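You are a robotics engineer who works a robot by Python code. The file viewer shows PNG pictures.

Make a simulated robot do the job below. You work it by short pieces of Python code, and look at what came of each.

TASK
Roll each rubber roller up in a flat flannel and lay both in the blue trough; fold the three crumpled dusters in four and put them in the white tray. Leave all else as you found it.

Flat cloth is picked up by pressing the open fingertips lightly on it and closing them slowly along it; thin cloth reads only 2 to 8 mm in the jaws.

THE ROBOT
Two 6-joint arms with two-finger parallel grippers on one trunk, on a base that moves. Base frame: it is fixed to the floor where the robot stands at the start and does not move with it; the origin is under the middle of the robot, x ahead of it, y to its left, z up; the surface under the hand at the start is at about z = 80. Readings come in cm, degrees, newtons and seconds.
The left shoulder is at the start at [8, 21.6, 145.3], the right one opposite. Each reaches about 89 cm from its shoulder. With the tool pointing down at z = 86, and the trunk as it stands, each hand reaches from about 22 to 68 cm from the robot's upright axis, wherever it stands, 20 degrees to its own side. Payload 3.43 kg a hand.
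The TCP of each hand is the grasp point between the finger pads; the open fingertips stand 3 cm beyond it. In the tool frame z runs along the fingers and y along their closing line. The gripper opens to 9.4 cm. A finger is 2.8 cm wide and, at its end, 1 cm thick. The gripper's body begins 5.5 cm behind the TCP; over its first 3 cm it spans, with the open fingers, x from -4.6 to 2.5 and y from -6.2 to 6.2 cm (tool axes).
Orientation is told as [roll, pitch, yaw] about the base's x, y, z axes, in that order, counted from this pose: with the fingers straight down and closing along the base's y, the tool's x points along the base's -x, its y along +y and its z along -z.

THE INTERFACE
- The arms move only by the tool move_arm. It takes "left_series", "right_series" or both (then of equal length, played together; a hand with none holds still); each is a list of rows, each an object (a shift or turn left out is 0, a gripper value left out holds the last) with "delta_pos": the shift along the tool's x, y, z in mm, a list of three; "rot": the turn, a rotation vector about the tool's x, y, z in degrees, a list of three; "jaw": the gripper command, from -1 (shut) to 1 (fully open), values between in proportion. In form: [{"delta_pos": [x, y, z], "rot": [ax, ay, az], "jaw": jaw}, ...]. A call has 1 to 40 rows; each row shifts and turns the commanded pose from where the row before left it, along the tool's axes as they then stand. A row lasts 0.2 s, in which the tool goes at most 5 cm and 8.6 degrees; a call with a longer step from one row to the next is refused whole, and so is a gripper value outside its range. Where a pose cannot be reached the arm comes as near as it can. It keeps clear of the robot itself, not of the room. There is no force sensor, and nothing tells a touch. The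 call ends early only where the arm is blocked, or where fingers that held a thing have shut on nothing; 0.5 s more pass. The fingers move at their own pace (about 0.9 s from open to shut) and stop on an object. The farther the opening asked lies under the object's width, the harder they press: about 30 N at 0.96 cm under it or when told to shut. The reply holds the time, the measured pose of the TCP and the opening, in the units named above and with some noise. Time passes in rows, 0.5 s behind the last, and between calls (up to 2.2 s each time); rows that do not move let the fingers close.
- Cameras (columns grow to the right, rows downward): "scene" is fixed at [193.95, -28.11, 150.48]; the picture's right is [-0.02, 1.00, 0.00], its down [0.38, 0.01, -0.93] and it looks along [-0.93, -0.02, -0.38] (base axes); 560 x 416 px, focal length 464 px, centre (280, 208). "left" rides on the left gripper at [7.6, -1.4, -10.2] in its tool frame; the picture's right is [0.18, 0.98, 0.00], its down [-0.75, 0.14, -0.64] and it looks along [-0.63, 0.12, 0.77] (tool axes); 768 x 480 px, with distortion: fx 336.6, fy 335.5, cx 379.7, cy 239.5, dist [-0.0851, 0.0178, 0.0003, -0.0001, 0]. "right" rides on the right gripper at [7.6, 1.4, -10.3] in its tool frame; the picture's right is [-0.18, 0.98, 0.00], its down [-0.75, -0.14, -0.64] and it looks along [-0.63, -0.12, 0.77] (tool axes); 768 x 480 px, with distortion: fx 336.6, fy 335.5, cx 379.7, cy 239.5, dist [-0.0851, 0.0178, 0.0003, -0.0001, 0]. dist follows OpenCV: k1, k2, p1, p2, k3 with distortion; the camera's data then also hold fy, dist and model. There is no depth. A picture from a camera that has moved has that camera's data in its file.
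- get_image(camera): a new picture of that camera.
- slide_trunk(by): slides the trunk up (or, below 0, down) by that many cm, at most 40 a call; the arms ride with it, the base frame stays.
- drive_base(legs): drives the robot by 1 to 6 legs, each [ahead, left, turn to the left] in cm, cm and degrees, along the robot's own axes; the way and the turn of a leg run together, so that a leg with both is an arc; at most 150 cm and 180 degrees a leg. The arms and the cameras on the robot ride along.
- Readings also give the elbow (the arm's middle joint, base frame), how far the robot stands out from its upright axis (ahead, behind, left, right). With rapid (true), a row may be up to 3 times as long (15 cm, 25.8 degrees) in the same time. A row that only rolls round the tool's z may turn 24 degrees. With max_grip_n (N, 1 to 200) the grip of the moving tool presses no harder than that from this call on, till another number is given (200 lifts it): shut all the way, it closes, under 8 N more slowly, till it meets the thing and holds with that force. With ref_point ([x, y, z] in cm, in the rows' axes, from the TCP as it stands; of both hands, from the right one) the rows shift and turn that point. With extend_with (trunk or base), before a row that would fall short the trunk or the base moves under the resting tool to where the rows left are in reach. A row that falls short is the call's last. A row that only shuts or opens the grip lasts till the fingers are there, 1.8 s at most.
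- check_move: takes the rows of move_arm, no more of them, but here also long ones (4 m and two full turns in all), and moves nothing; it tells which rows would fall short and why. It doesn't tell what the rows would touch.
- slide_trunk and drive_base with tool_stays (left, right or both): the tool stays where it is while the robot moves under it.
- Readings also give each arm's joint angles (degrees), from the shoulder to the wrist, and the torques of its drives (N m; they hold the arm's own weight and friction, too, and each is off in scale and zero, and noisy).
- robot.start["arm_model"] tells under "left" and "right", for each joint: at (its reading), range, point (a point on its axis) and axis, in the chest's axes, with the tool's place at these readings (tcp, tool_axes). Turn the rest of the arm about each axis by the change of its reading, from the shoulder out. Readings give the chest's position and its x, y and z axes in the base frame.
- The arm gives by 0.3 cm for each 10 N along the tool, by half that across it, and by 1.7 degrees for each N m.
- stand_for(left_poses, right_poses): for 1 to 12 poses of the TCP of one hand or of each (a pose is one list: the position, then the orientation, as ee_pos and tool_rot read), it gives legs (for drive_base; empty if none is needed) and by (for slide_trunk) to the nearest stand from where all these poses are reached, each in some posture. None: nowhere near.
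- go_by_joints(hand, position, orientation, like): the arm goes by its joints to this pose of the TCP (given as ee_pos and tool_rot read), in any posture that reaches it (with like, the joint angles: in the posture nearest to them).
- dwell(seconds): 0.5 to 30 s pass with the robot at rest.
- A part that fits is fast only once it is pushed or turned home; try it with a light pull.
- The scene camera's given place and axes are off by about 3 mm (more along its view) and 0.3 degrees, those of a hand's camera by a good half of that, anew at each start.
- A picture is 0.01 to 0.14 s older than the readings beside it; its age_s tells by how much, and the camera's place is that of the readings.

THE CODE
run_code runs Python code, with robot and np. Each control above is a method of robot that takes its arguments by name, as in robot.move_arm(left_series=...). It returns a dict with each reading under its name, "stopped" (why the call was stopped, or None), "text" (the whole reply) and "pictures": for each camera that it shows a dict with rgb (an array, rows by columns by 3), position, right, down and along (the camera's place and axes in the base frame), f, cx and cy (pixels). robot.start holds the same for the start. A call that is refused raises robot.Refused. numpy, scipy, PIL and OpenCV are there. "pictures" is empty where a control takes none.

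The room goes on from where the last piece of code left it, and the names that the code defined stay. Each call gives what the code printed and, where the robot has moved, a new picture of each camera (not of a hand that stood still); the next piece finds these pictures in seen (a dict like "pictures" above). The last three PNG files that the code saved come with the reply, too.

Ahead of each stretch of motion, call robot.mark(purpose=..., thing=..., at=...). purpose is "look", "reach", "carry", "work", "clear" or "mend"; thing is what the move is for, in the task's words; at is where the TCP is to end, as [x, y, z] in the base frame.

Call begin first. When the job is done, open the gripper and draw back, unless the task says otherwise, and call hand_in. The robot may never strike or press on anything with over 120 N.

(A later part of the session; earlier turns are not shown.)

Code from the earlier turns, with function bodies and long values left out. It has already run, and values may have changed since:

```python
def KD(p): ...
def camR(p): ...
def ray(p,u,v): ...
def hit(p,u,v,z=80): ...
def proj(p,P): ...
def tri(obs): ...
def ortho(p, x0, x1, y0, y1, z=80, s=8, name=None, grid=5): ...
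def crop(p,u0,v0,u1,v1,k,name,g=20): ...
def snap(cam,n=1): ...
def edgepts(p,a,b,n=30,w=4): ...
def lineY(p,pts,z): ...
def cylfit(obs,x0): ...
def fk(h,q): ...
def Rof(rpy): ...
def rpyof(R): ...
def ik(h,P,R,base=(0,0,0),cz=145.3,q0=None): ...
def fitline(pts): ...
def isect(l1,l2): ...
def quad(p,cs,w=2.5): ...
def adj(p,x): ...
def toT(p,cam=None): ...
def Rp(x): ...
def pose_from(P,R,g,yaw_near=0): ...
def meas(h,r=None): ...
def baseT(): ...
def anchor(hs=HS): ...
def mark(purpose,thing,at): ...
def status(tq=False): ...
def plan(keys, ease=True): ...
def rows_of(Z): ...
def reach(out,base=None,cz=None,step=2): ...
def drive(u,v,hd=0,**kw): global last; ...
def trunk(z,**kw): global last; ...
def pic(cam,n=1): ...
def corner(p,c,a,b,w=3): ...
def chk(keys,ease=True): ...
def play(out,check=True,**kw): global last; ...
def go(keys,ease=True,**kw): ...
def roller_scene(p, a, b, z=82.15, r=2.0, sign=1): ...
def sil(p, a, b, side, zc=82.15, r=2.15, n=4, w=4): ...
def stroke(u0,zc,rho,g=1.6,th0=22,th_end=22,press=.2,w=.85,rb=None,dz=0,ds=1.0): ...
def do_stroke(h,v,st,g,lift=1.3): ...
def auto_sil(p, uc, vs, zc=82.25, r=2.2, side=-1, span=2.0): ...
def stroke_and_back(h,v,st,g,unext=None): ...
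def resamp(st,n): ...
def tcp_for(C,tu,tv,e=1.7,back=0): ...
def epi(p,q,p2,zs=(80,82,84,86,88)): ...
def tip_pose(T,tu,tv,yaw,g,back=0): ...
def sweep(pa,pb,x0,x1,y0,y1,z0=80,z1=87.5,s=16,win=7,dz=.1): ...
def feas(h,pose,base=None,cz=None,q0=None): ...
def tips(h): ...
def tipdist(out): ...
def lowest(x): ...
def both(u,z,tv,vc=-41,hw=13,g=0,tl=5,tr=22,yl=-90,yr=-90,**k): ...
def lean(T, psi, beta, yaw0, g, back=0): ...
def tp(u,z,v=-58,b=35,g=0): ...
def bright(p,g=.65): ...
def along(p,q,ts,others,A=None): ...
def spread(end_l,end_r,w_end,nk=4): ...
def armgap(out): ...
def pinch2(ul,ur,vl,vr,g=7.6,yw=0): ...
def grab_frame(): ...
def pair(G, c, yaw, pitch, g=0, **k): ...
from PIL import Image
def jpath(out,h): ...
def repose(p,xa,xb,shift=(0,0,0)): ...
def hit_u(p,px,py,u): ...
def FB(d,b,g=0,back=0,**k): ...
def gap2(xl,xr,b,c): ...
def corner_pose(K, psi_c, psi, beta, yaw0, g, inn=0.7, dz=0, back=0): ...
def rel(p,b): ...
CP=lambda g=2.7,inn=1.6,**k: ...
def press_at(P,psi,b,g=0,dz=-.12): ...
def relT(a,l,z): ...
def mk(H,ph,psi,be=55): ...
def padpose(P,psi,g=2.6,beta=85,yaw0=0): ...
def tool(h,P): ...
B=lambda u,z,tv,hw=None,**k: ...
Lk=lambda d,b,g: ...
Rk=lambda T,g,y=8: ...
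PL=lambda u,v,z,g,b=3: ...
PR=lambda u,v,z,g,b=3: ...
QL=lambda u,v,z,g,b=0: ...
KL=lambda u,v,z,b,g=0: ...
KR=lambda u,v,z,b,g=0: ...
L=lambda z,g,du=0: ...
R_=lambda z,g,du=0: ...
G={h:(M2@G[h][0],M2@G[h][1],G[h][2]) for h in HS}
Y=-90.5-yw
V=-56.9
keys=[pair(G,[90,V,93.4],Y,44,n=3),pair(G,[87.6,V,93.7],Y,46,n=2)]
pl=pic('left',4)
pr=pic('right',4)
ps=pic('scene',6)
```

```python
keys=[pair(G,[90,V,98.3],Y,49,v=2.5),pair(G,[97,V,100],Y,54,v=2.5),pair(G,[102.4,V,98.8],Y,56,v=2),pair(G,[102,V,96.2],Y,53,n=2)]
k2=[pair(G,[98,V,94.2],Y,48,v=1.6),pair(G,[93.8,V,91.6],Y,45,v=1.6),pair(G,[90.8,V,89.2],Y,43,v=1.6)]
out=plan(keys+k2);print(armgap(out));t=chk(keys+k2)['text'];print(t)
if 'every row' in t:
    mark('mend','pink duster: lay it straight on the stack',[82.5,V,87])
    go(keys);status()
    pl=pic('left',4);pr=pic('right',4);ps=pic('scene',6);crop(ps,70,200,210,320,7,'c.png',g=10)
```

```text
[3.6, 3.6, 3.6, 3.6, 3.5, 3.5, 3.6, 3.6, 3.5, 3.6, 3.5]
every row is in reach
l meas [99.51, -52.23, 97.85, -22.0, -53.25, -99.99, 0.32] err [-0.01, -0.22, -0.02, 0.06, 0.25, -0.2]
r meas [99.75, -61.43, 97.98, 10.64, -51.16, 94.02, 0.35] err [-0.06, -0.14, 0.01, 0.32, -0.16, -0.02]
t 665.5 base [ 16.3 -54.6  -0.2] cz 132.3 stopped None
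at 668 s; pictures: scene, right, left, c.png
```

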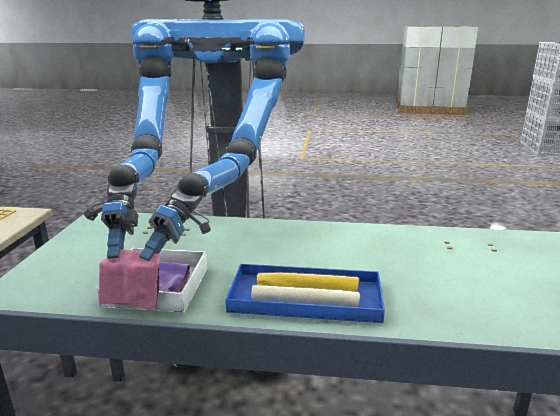

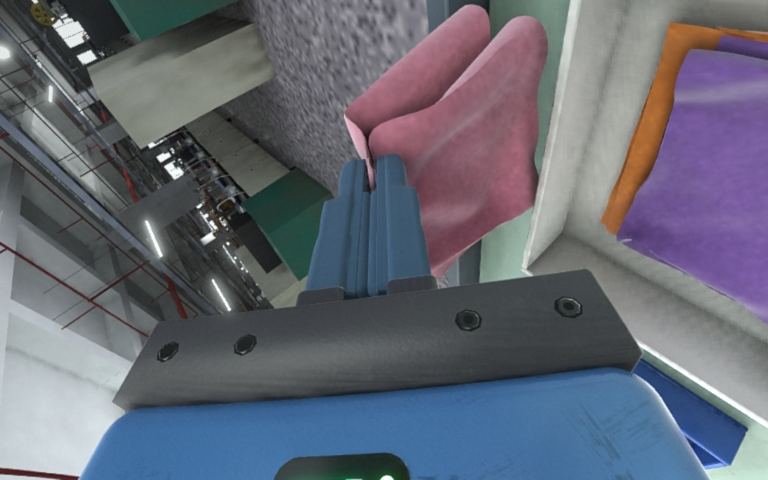

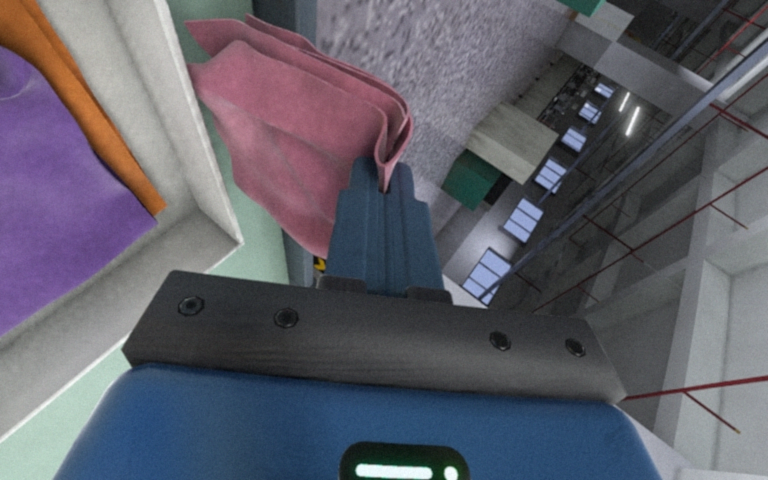

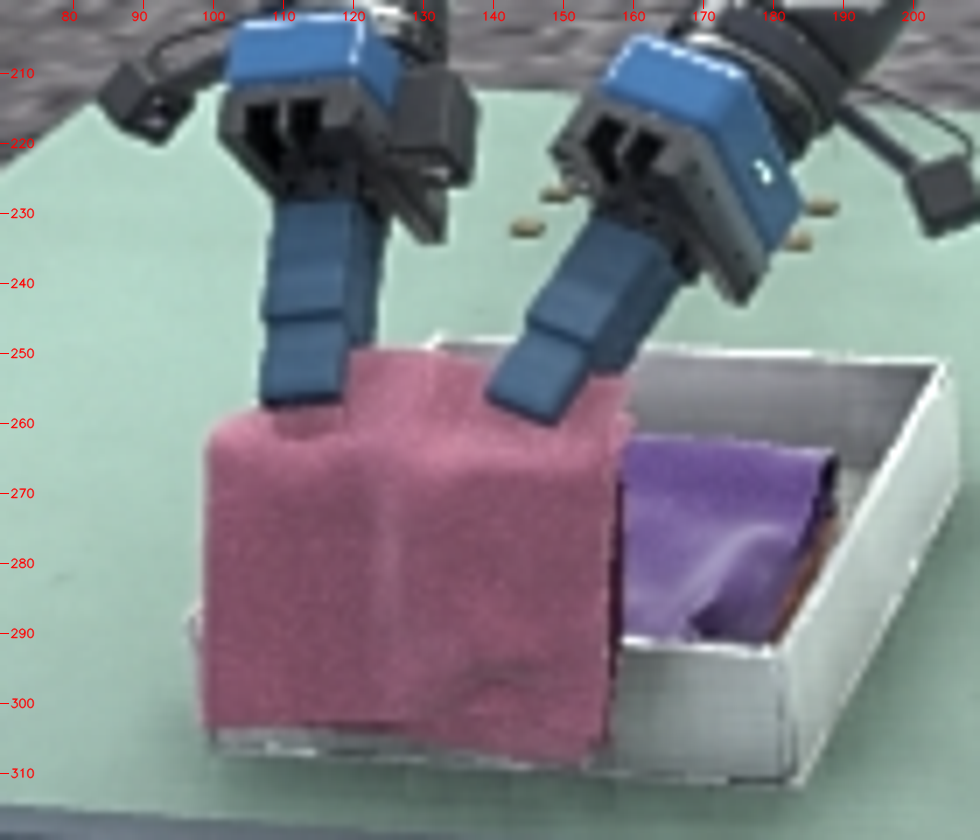

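```python
pl=pic('left',10);pr=pic('right',8);ps=pic('scene',10)
q=dict(pl);q['rgb']=(255*(pl['rgb']/255.)**.7).astype(np.uint8)
crop(q,0,0,200,240,5,'a.png');crop(pr,580,140,768,340,5,'b.png');crop(ps,150,255,200,300,18,'c.png',g=5)
print(hit(pl,10,95,82.5),hit(pl,30,65,82),hit(pr,625,240,82.5))
```

```text
[ 93.67181093 -52.20518683  82.5       ] [ 95.02397584 -51.64293629  82.        ] [ 94.32683498 -50.71801699  82.5       ]
at 668 s; pictures: a.png, b.png, c.png
```

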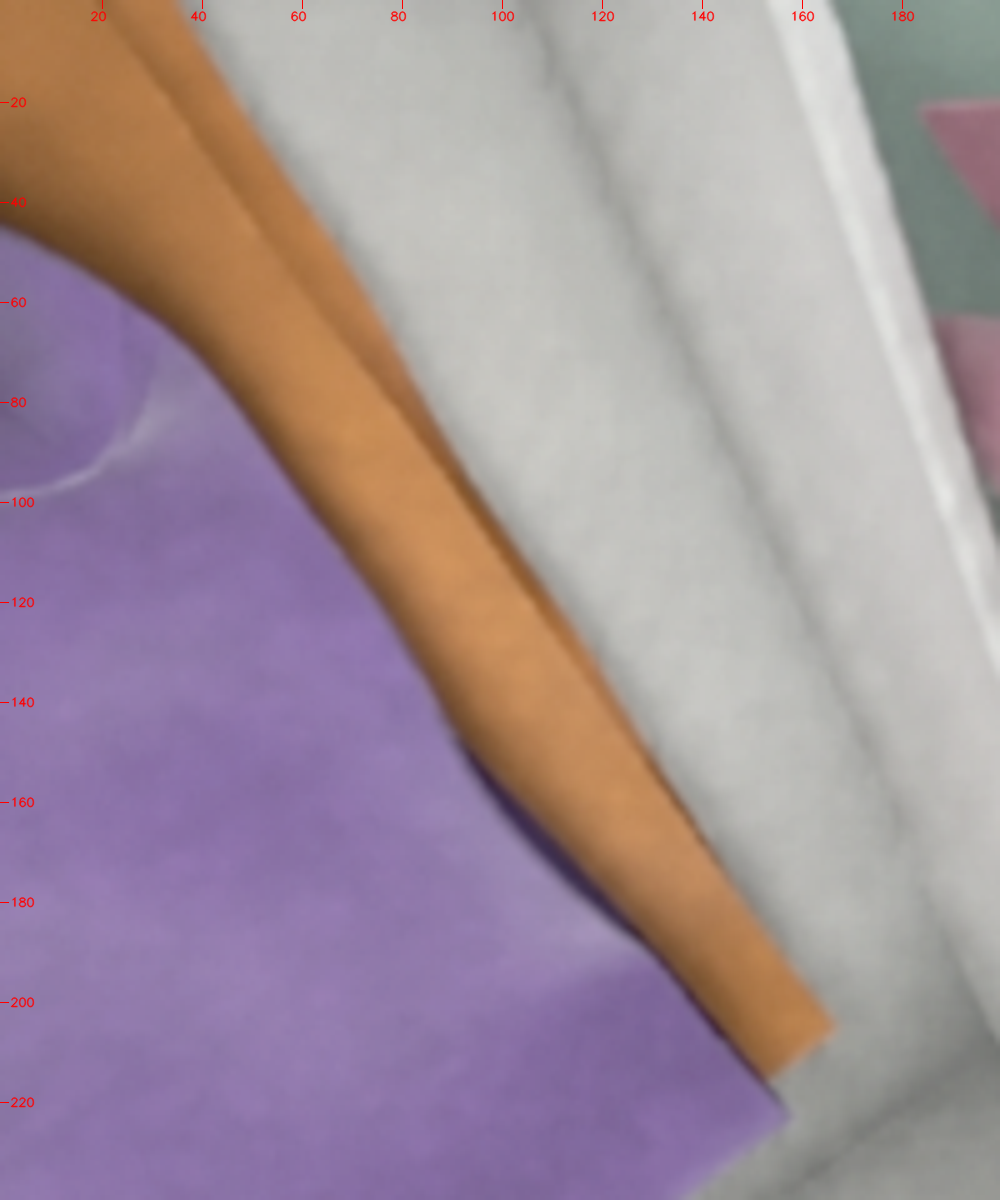

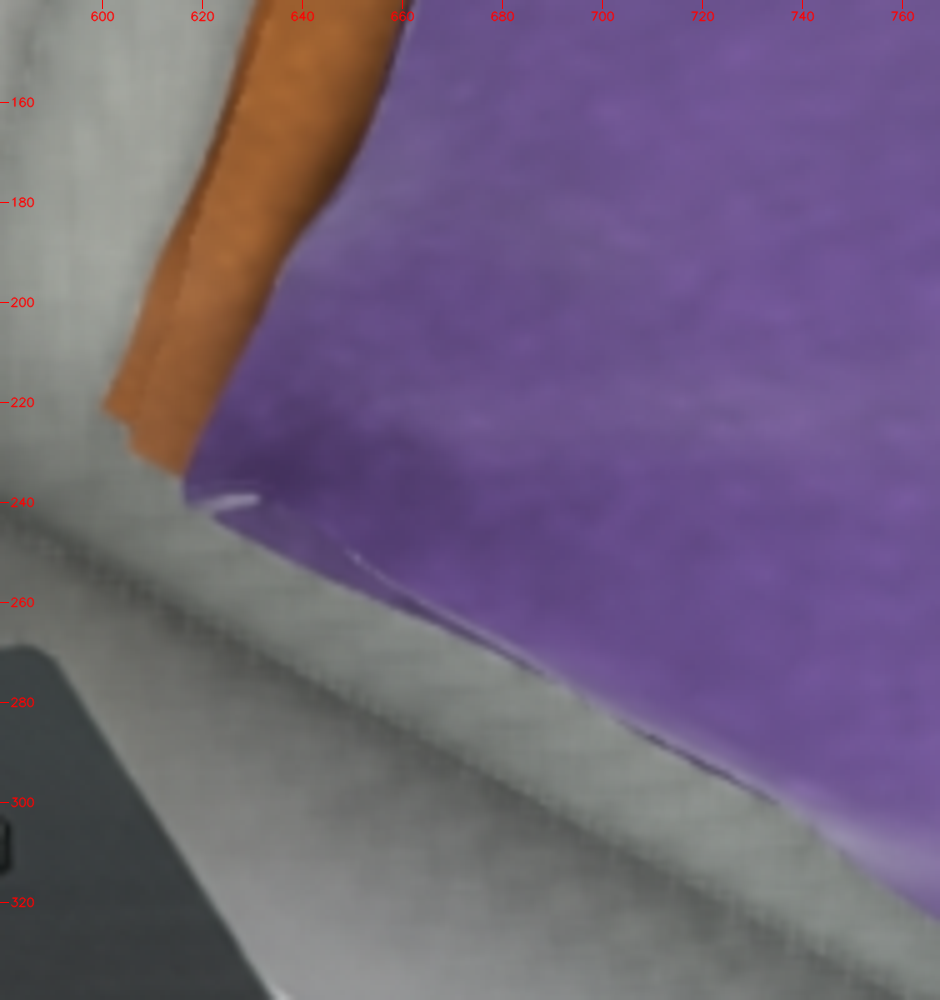

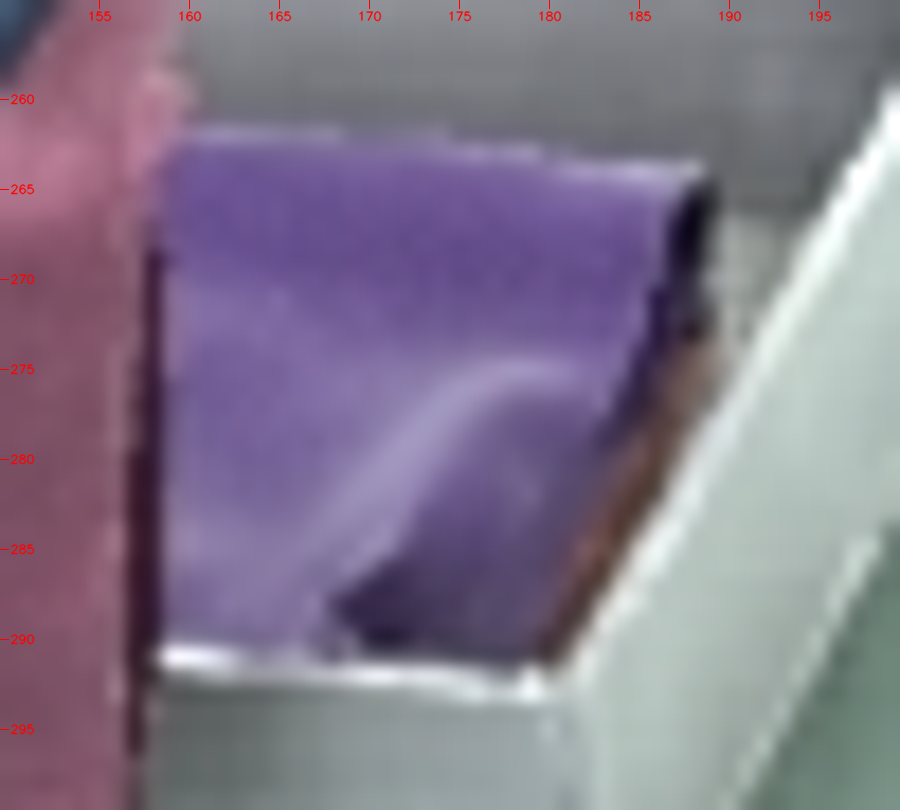

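```python
print(pl['position'],pr['position'])
for q in[(0,98),(20,93),(32,78),(36,66),(0,44)]:
    print(q,[(hit(pl,*q,z).round(1),proj(pr,hit(pl,*q,z)).round(0),proj(ps,hit(pl,*q,z)).round(1)) for z in(82,83,84)])
for q in[(617,241),(631,239),(650,250)]:
    print('R',q,[(hit(pr,*q,z).round(1),proj(pl,hit(pr,*q,z)).round(0),proj(ps,hit(pr,*q,z)).round(1)) for z in(82,83,84)])
```

```text
[ 92.87204606 -41.71221475 100.77      ] [ 91.87163925 -70.7551758  102.35      ]
(0, 98) [(array([ 93.3, -52.5,  82. ]), array([653., 226.]), array([165.6, 290.6])), (array([ 93.3, -51.9,  83. ]), array([643., 241.]), array([167.3, 287.5])), (array([ 93.3, -51.3,  84. ]), array([633., 255.]), array([169. , 284.4]))]
(20, 93) [(array([ 94. , -52.6,  82. ]), array([642., 220.]), array([164.4, 292. ])), (array([ 94., -52.,  83.]), array([633., 235.]), array([166.1, 288.8])), (array([ 93.9, -51.4,  84. ]), array([624., 250.]), array([167.9, 285.6]))]
(32, 78) [(array([ 94.8, -52.2,  82. ]), array([629., 219.]), array([164.8, 293.6])), (array([ 94.7, -51.6,  83. ]), array([621., 233.]), array([166.6, 290.3])), (array([ 94.6, -51. ,  84. ]), array([612., 248.]), array([168.4, 287.1]))]
(36, 66) [(array([ 95.2, -51.8,  82. ]), array([621., 220.]), array([165.8, 294.5])), (array([ 95.1, -51.2,  83. ]), array([613., 234.]), array([167.5, 291.2])), (array([ 94.9, -50.7,  84. ]), array([606., 248.]), array([169.2, 287.9]))]
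(0, 44) [(array([ 94.6, -50.6,  82. ]), array([624., 235.]), array([170.7, 293.6])), (array([ 94.5, -50.1,  83. ]), array([616., 248.]), array([172.1, 290.4])), (array([ 94.4, -49.7,  84. ]), array([608., 261.]), array([173.6, 287.1]))]
R (617, 241) [(array([ 94.8, -49.8,  82. ]), array([-12.,  20.]), array([173.4, 294.3])), (array([ 94.7, -50.8,  83. ]), array([18., 60.]), array([169.5, 290.5])), (array([ 94.5, -51.8,  84. ]), array([44., 96.]), array([165.6, 286.8]))]
R (631, 239) [(array([ 94.1, -50.6,  82. ]), array([-17.,  47.]), array([171.5, 292.6])), (array([ 94. , -51.6,  83. ]), array([12., 84.]), array([167.7, 288.9])), (array([ 93.9, -52.5,  84. ]), array([ 38., 117.]), array([163.9, 285.3]))]
R (650, 250) [(array([ 92.7, -50.4,  82. ]), array([-67.,  55.]), array([173.6, 289.9])), (array([ 92.7, -51.4,  83. ]), array([-28.,  94.]), array([169.7, 286.4])), (array([ 92.7, -52.4,  84. ]), array([  4., 129.]), array([165.9, 282.9]))]
at 668 s; pictures: none, as the robot has not moved
```

```python
go(k2);status()
pl=pic('left',4);pr=pic('right',4);ps=pic('scene',6);crop(ps,70,200,210,320,7,'c.png',g=10)
crop(pl,280,0,580,260,4,'a.png');crop(pr,200,0,500,260,4,'b.png')
```

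```text
l meas [88.64, -52.23, 91.27, -20.88, -43.93, -97.99, 0.32] err [-0.01, -0.22, -0.01, 0.04, 0.07, -0.22]
r meas [88.93, -61.36, 91.38, 9.99, -41.18, 93.22, 0.35] err [-0.02, -0.07, 0.06, 0.17, -0.07, 0.1]
t 670.2 base [ 16.3 -54.7  -0.2] cz 132.3 stopped None
at 670 s; pictures: scene, right, left, c.png, a.png, b.png
```

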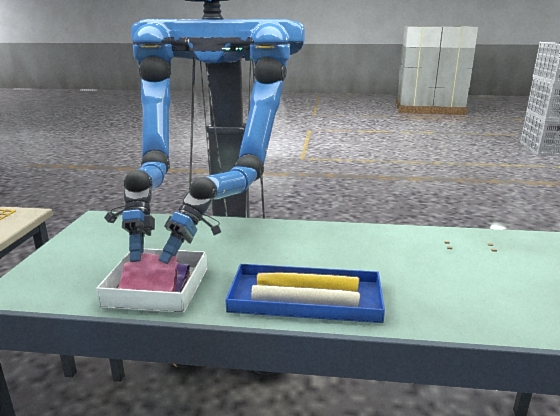

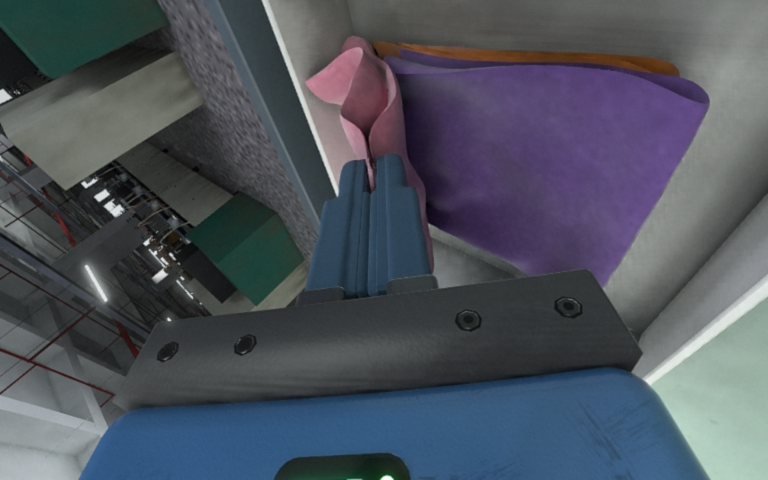

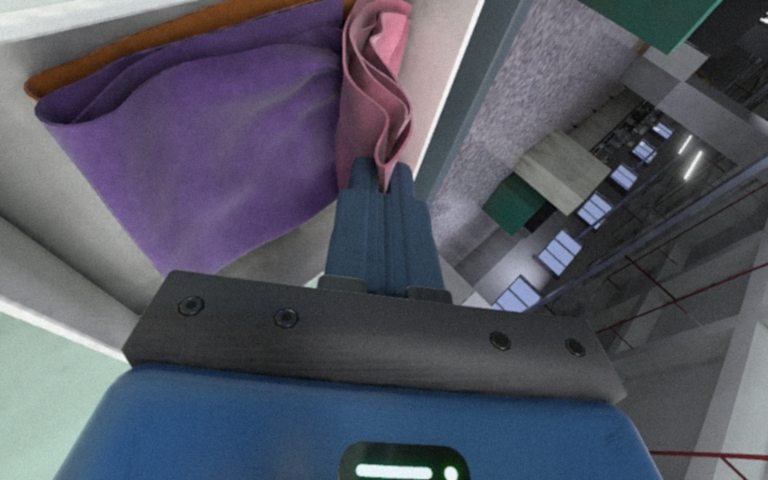

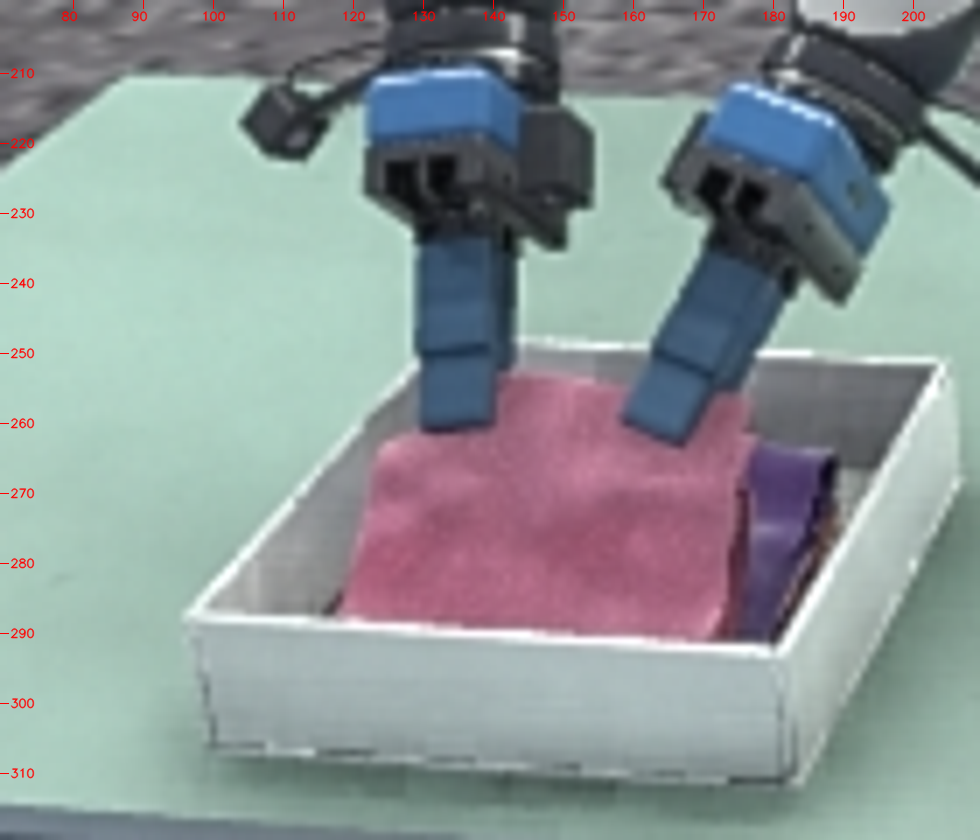

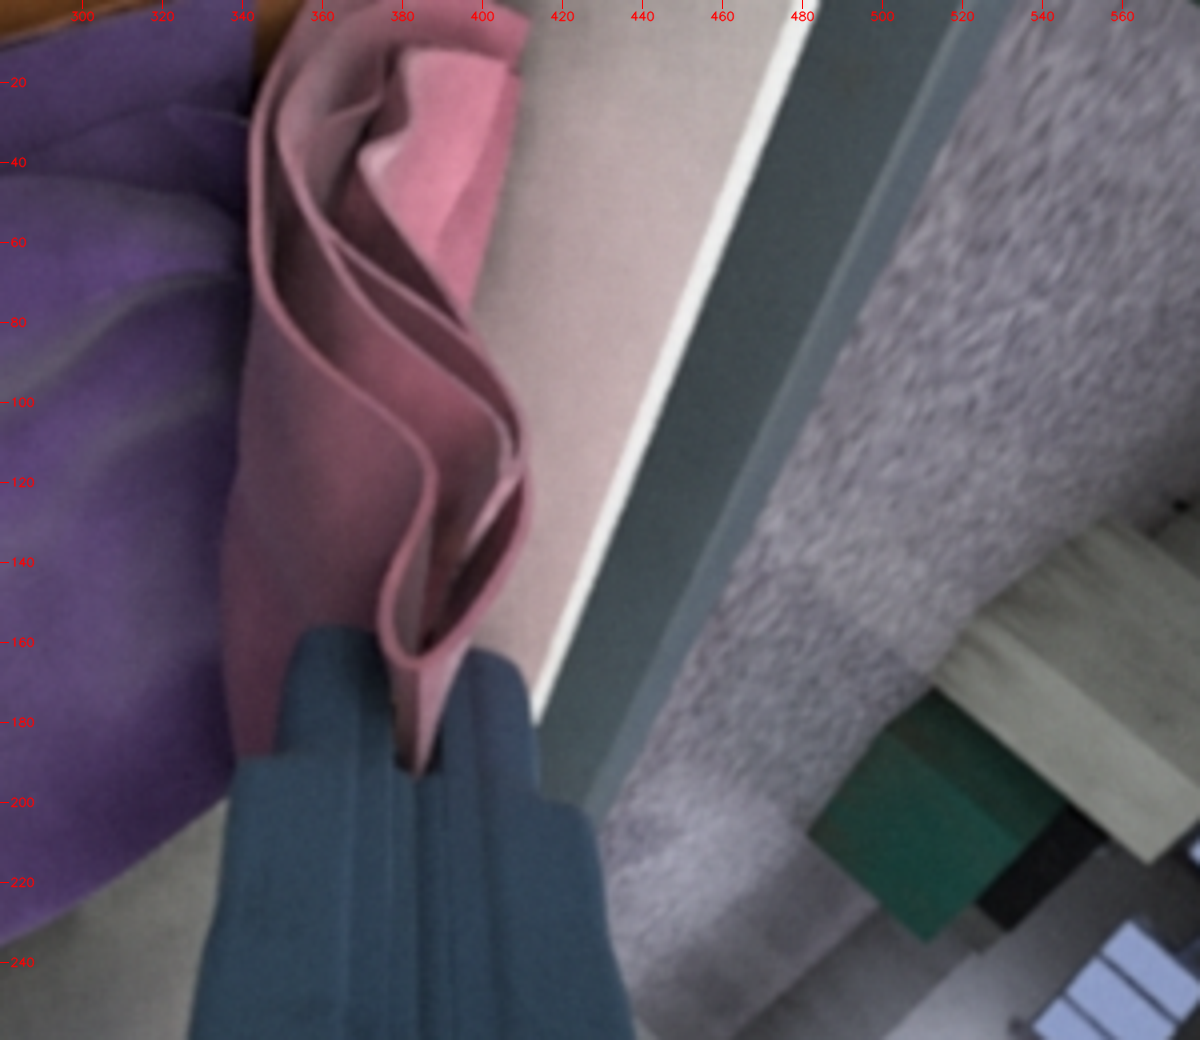

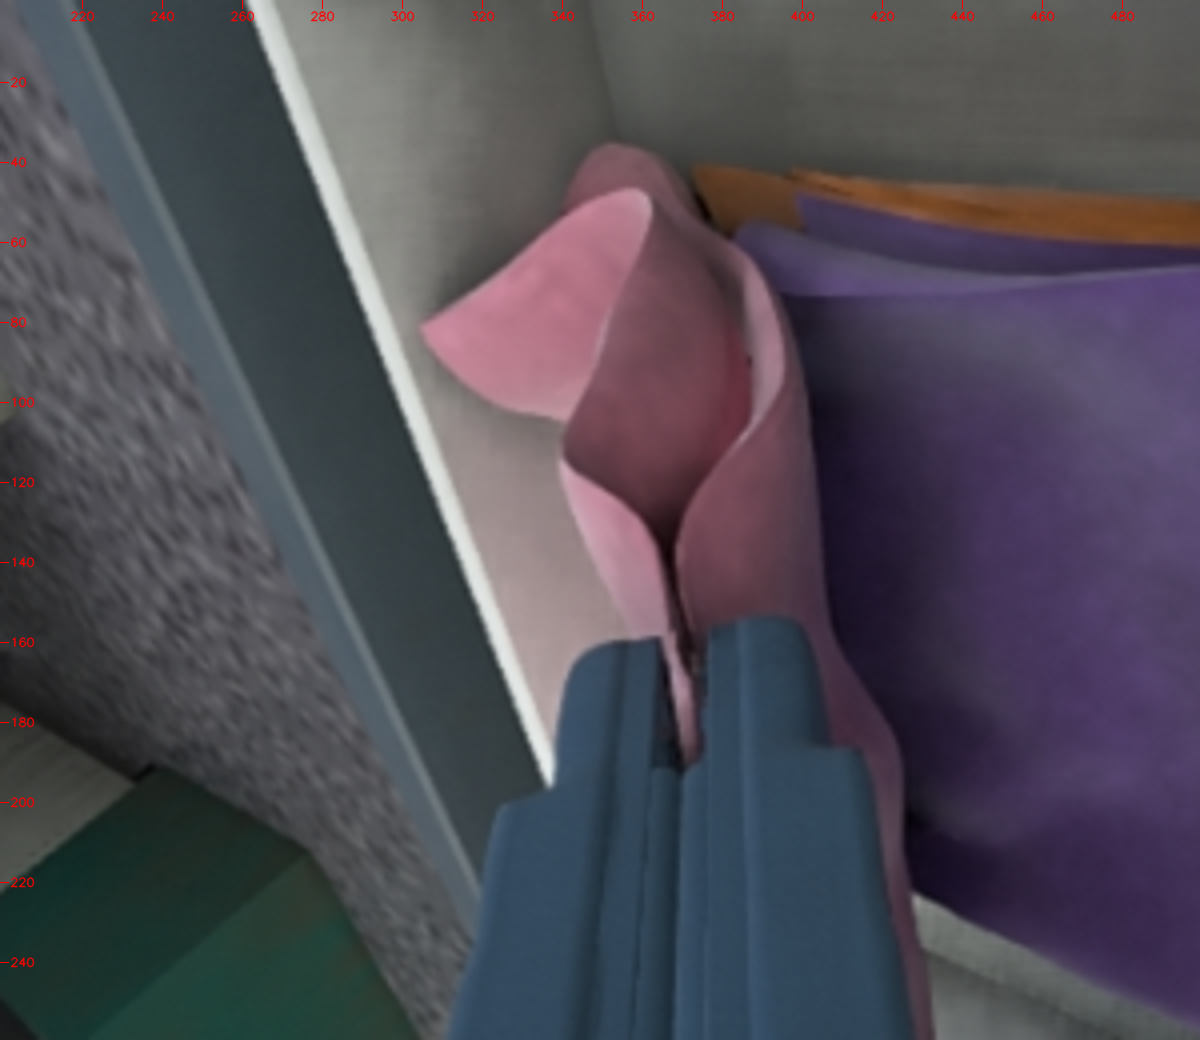

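```python
mark('carry','folded pink duster onto the stack in the white tray',[82.6,V,87.1])
go([pair(G,[87.5,V,86.9],Y,41,v=1.5),pair(G,[85.2,V,85.2],Y,39,v=1.3),pair(G,[84.2,V,84.8],Y,38,n=2)]);status(True)
pl=pic('left',4);pr=pic('right',4);ps=pic('scene',6);crop(ps,85,200,225,320,7,'c.png',g=10)
crop(pl,280,0,580,260,4,'a.png');crop(pr,200,0,500,260,4,'b.png')
```

```text
l meas [82.26, -52.21, 87.06, -20.41, -39.4, -96.85, 0.32] err [0.02, -0.19, 0.01, 0.06, -0.17, -0.04] tq [-1.17, 9.51, 0.61, 10.65, 0.21, 1.16, 0.06]
r meas [82.5, -61.35, 87.05, 9.82, -36.34, 92.79, 0.35] err [-0.04, -0.06, -0.03, 0.2, -0.18, 0.11] tq [-0.29, 15.94, 0.37, 8.07, 0.06, 0.76, -0.16]
t 673.0 base [ 16.2 -54.6  -0.2] cz 132.3 stopped None
at 673 s; pictures: scene, right, left, c.png, a.png, b.png
```

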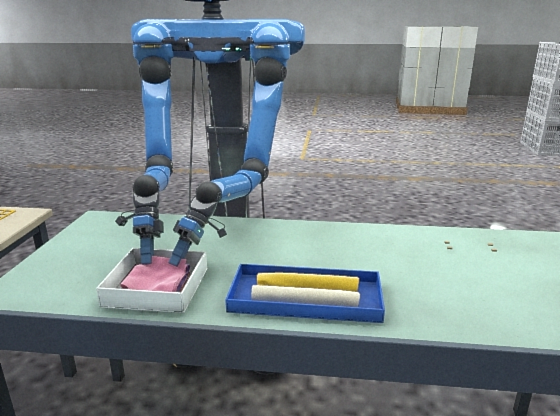

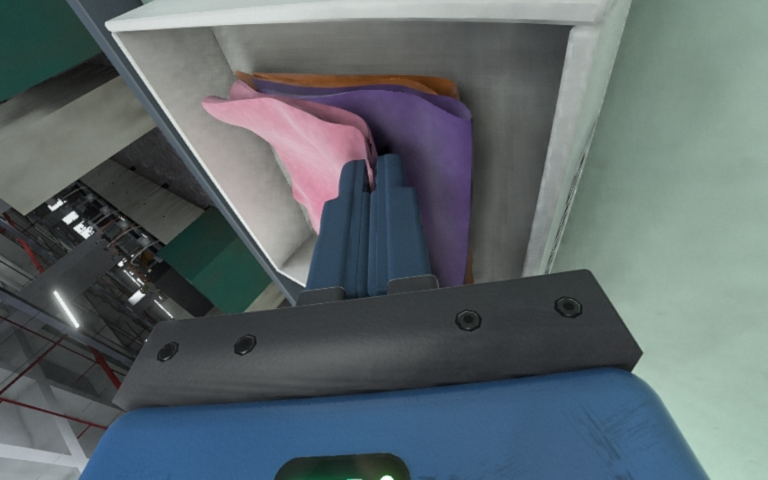

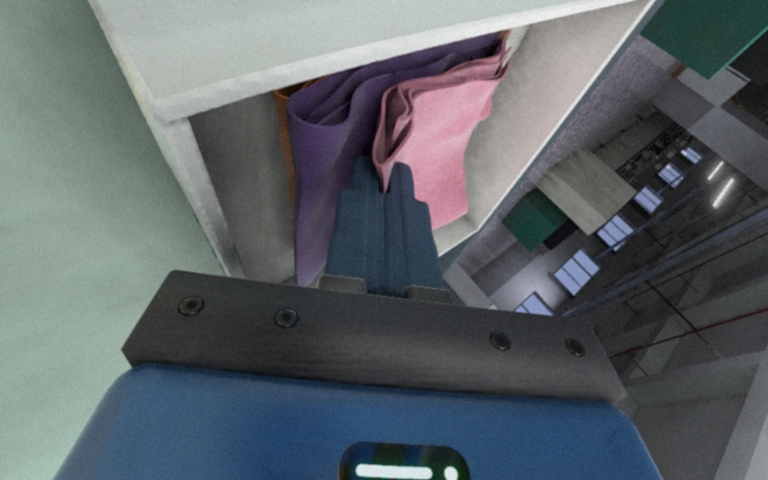

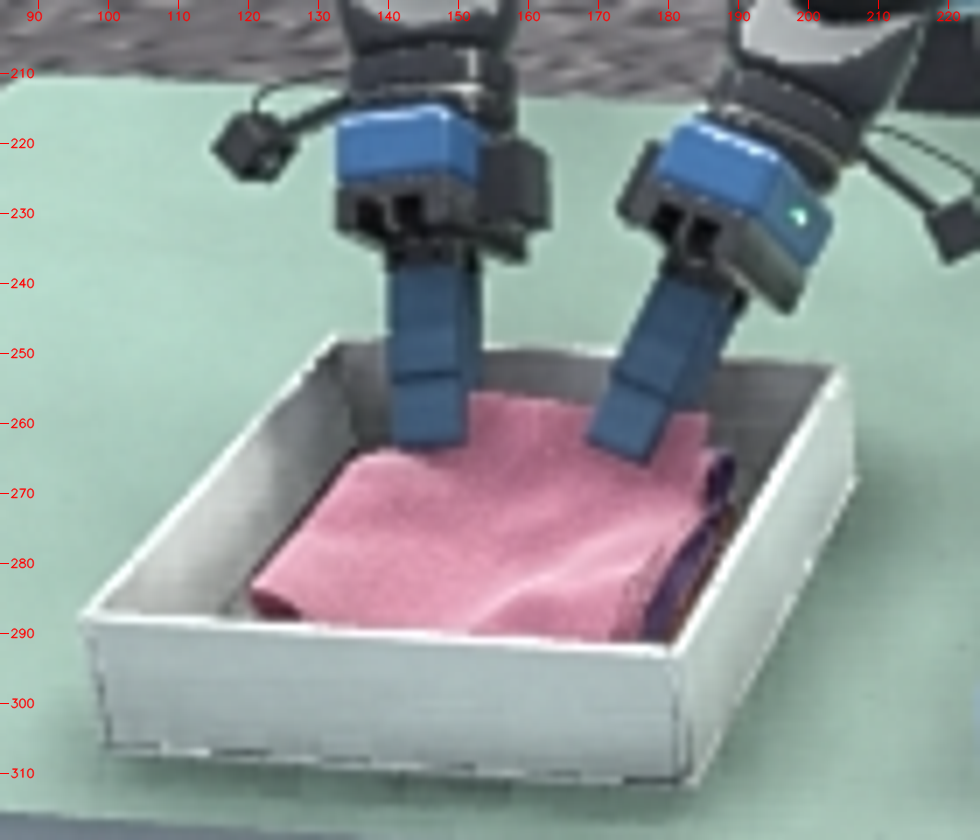

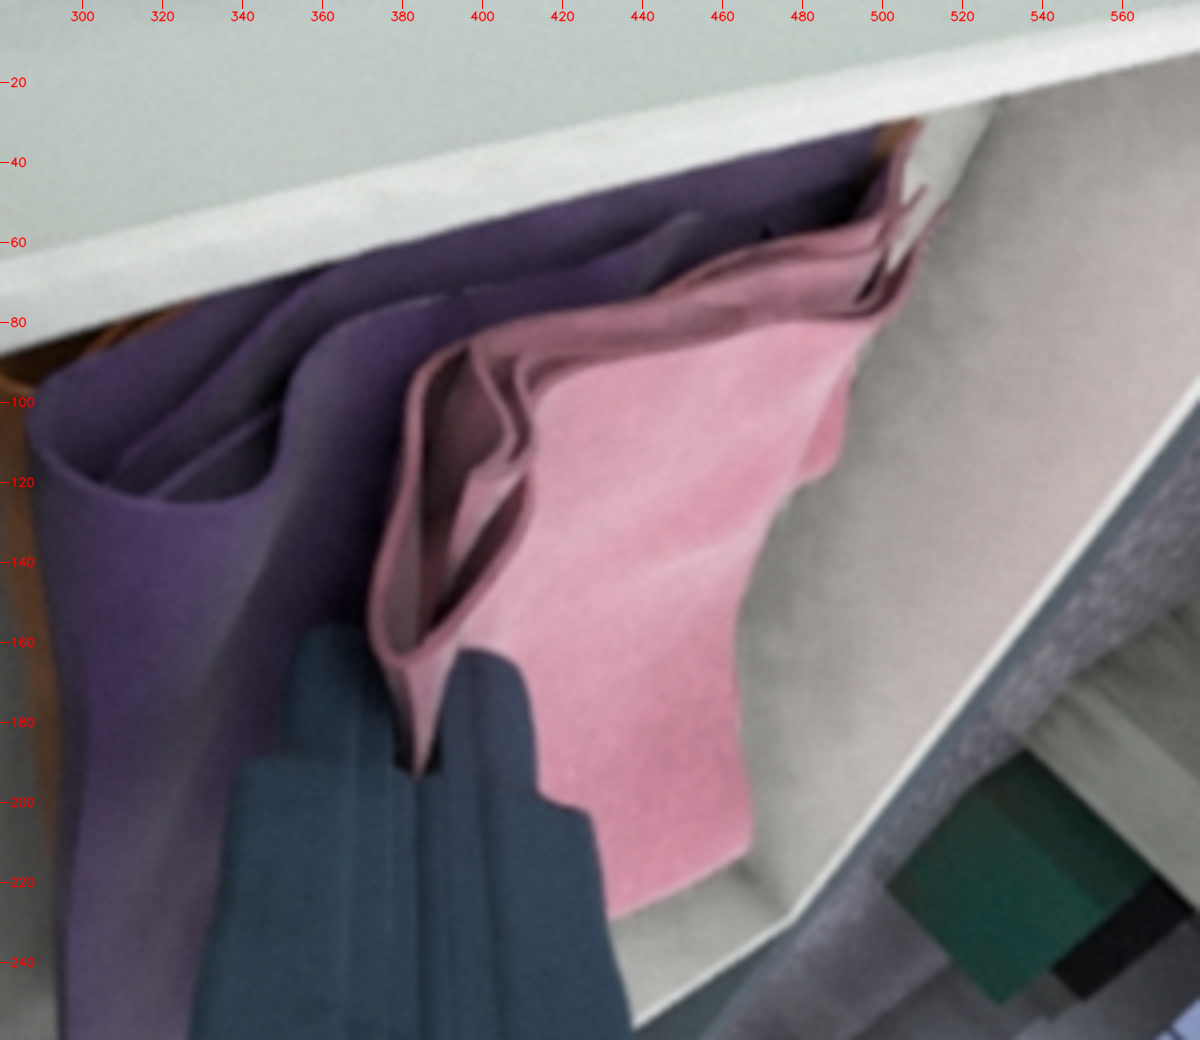

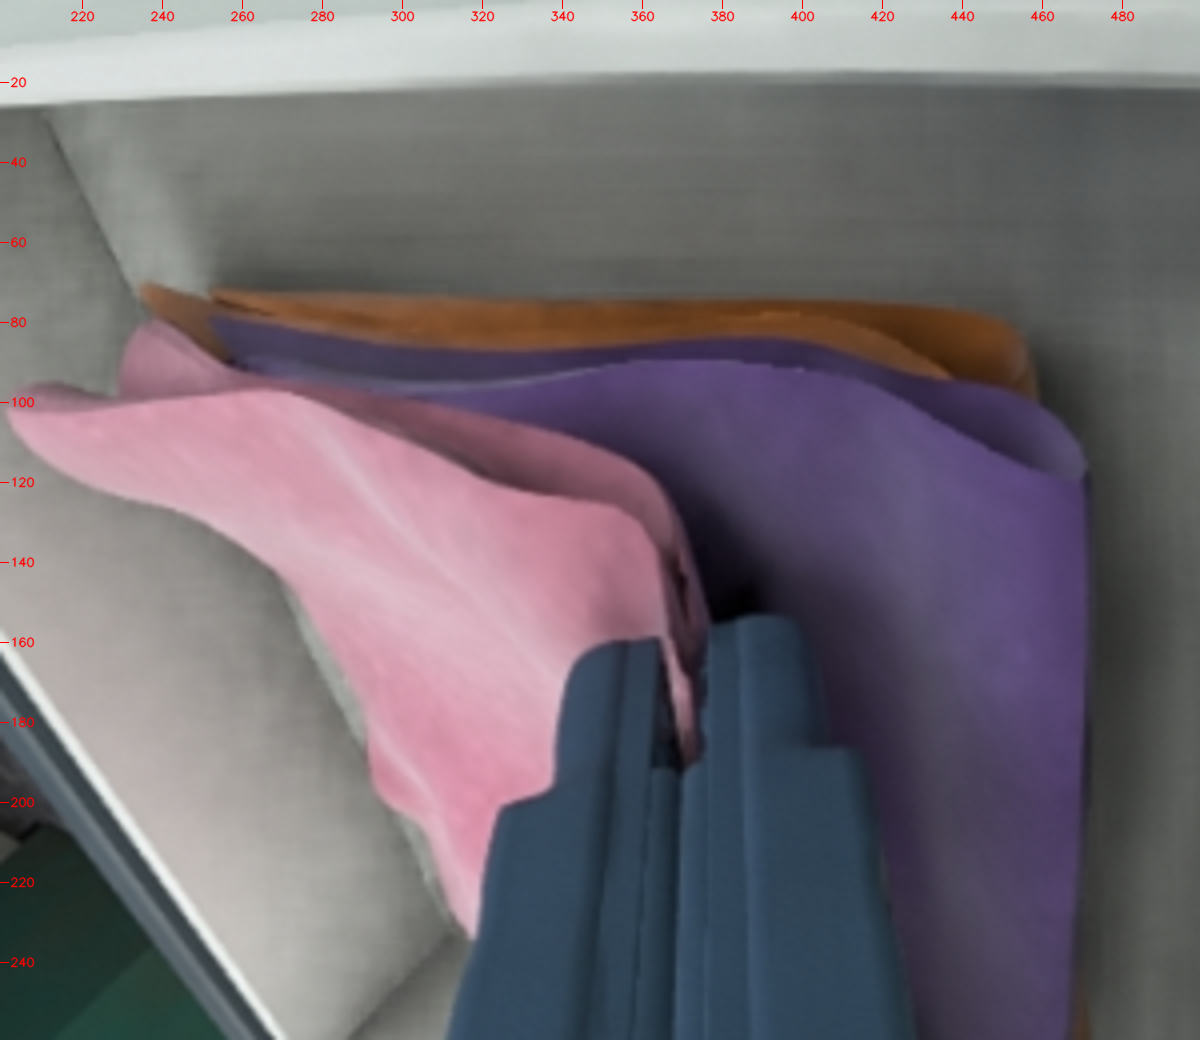

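```python
keys=[pair(G,[84.05,V,85.2],Y,38,g=2.2,n=2),pair(G,[83.6,V,85.9],Y,38,g=2.6,n=3),pair(G,[81.3,V,89.2],Y,37,g=2.6,n=3),pair(G,[80,V,98],Y,28,g=3.5,v=3)]
out=plan(keys);print(armgap(out));t=chk(keys)['text'];print(t)
if 'every row' in t:
    mark('clear','pink duster in the white tray',[78.6,V,100.6])
    go(keys);status()
    pl=pic('left',6);pr=pic('right',6);ps=pic('scene',6);crop(ps,85,220,225,320,7,'c.png',g=10)
    ortho(pr,74,104,-72,-42,83.5,30,'a.png',2);ortho(pl,74,104,-72,-42,83.5,30,'b.png',2)
```

```text
[3.6, 3.6, 3.6, 3.5, 3.5, 3.5, 3.6]
every row is in reach
l meas [78.41, -52.2, 100.6, -19.92, -29.62, -95.17, 3.32] err [-0.05, -0.19, 0.04, -0.17, 0.04, -0.18]
r meas [78.82, -61.43, 100.53, 9.45, -26.22, 91.83, 3.35] err [0.05, -0.14, 0.0, 0.13, 0.03, 0.0]
t 675.8 base [ 16.3 -54.6  -0.2] cz 132.3 stopped None
at 676 s; pictures: scene, right, left, c.png, a.png, b.png
```

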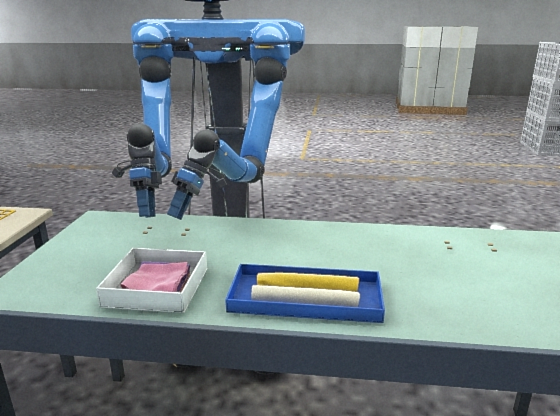

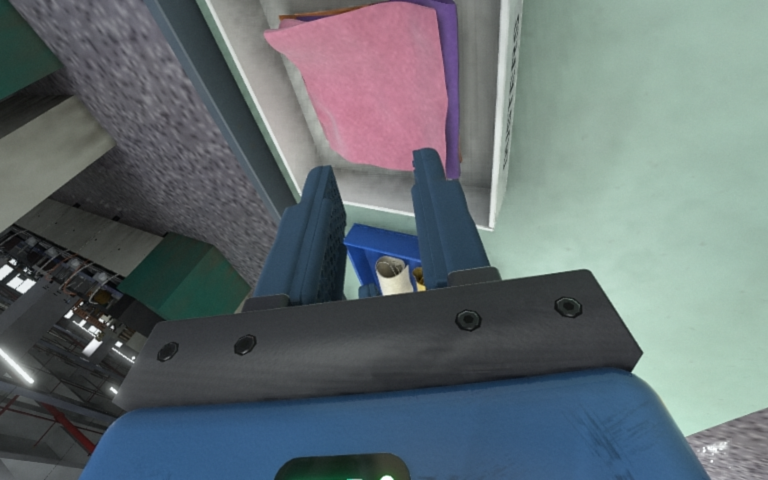

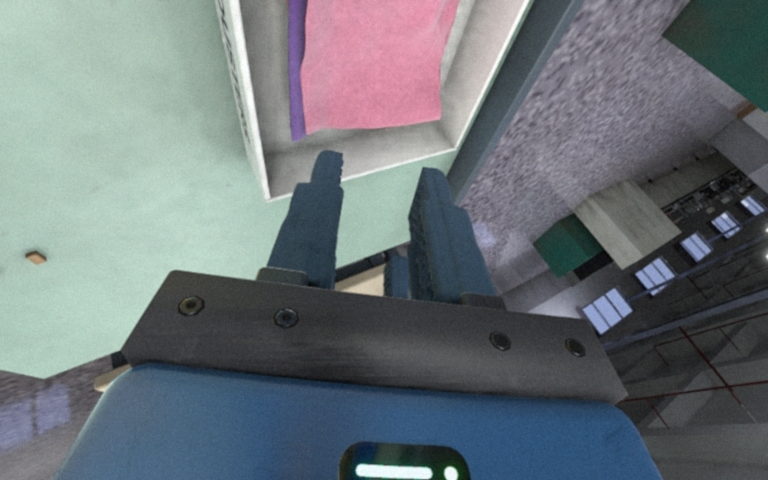

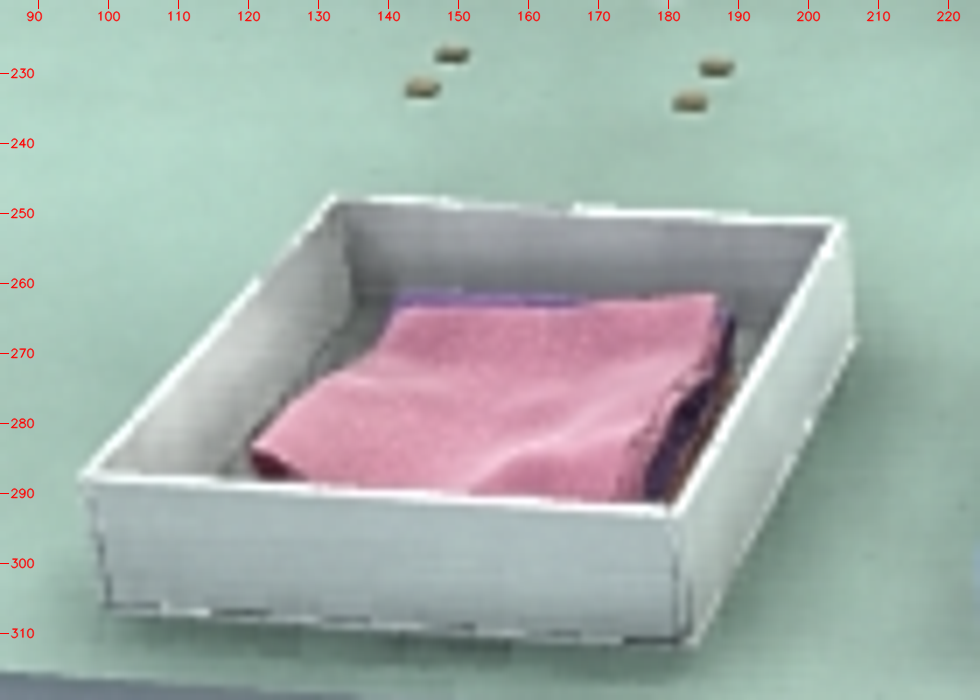

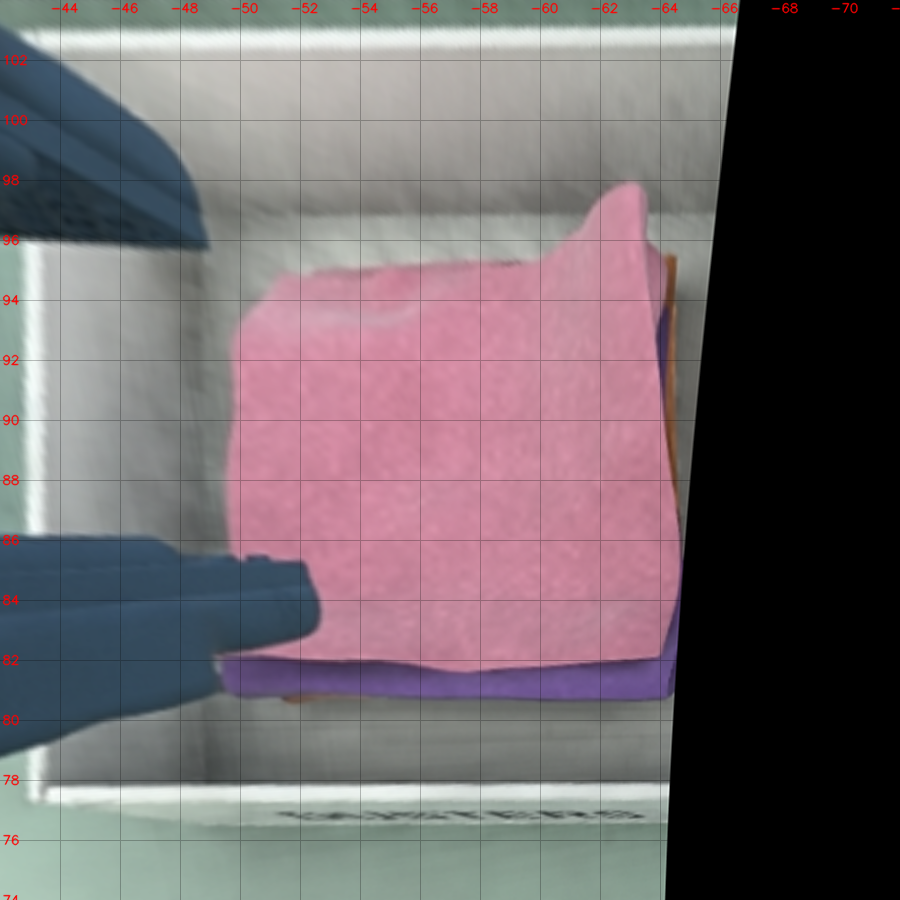

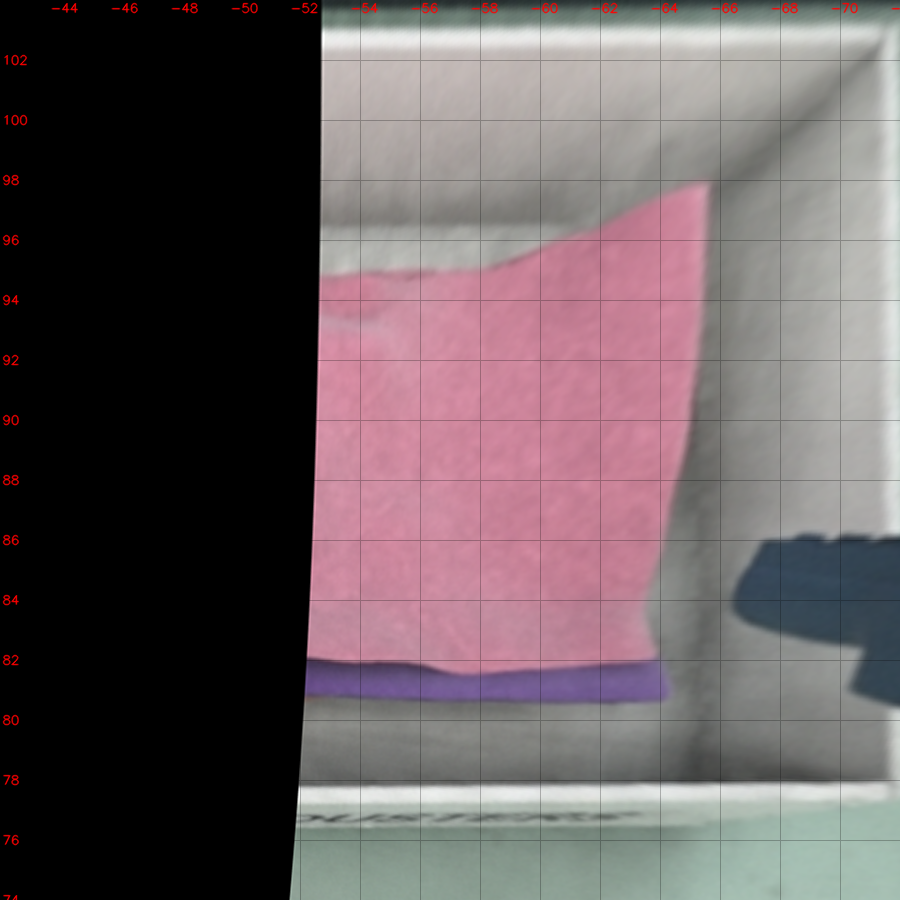

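```python
keys=[dict(l=lean([68,-41,101],-10,32,-90,9.4),r=lean([68,-70,101],6,32,90,9.4),v=3)]
t=chk(keys)['text'];print(t,armgap(plan(keys)))
if 'every row' in t:
    mark('clear','hands back from the tray',keys[0]['l'][:3]);go(keys);status()
ps=pic('scene',8)
s0=robot.start['pictures']['scene']['rgb']
im=np.vstack([np.array(Image.fromarray(a[170:400]).resize((1120,460),Image.BICUBIC)) for a in(s0,ps['rgb'])]);Image.fromarray(im).save('a.png')
crop(ps,85,235,400,330,4,'c.png',g=0)
```

```text
every row is in reach [3.6, 9.2, 14.6, 20.1]
l meas [66.48, -40.96, 103.55, -5.79, -31.47, -100.04, 9.37] err [0.04, -0.24, 0.01, -0.23, 0.04, -0.04]
r meas [66.49, -70.37, 103.47, 3.4, -31.82, 96.1, 9.4] err [0.07, -0.21, -0.07, 0.06, 0.01, 0.1]
t 677.6 base [ 16.3 -54.6  -0.2] cz 132.3 stopped None
at 678 s; pictures: scene, right, left, a.png, c.png
```

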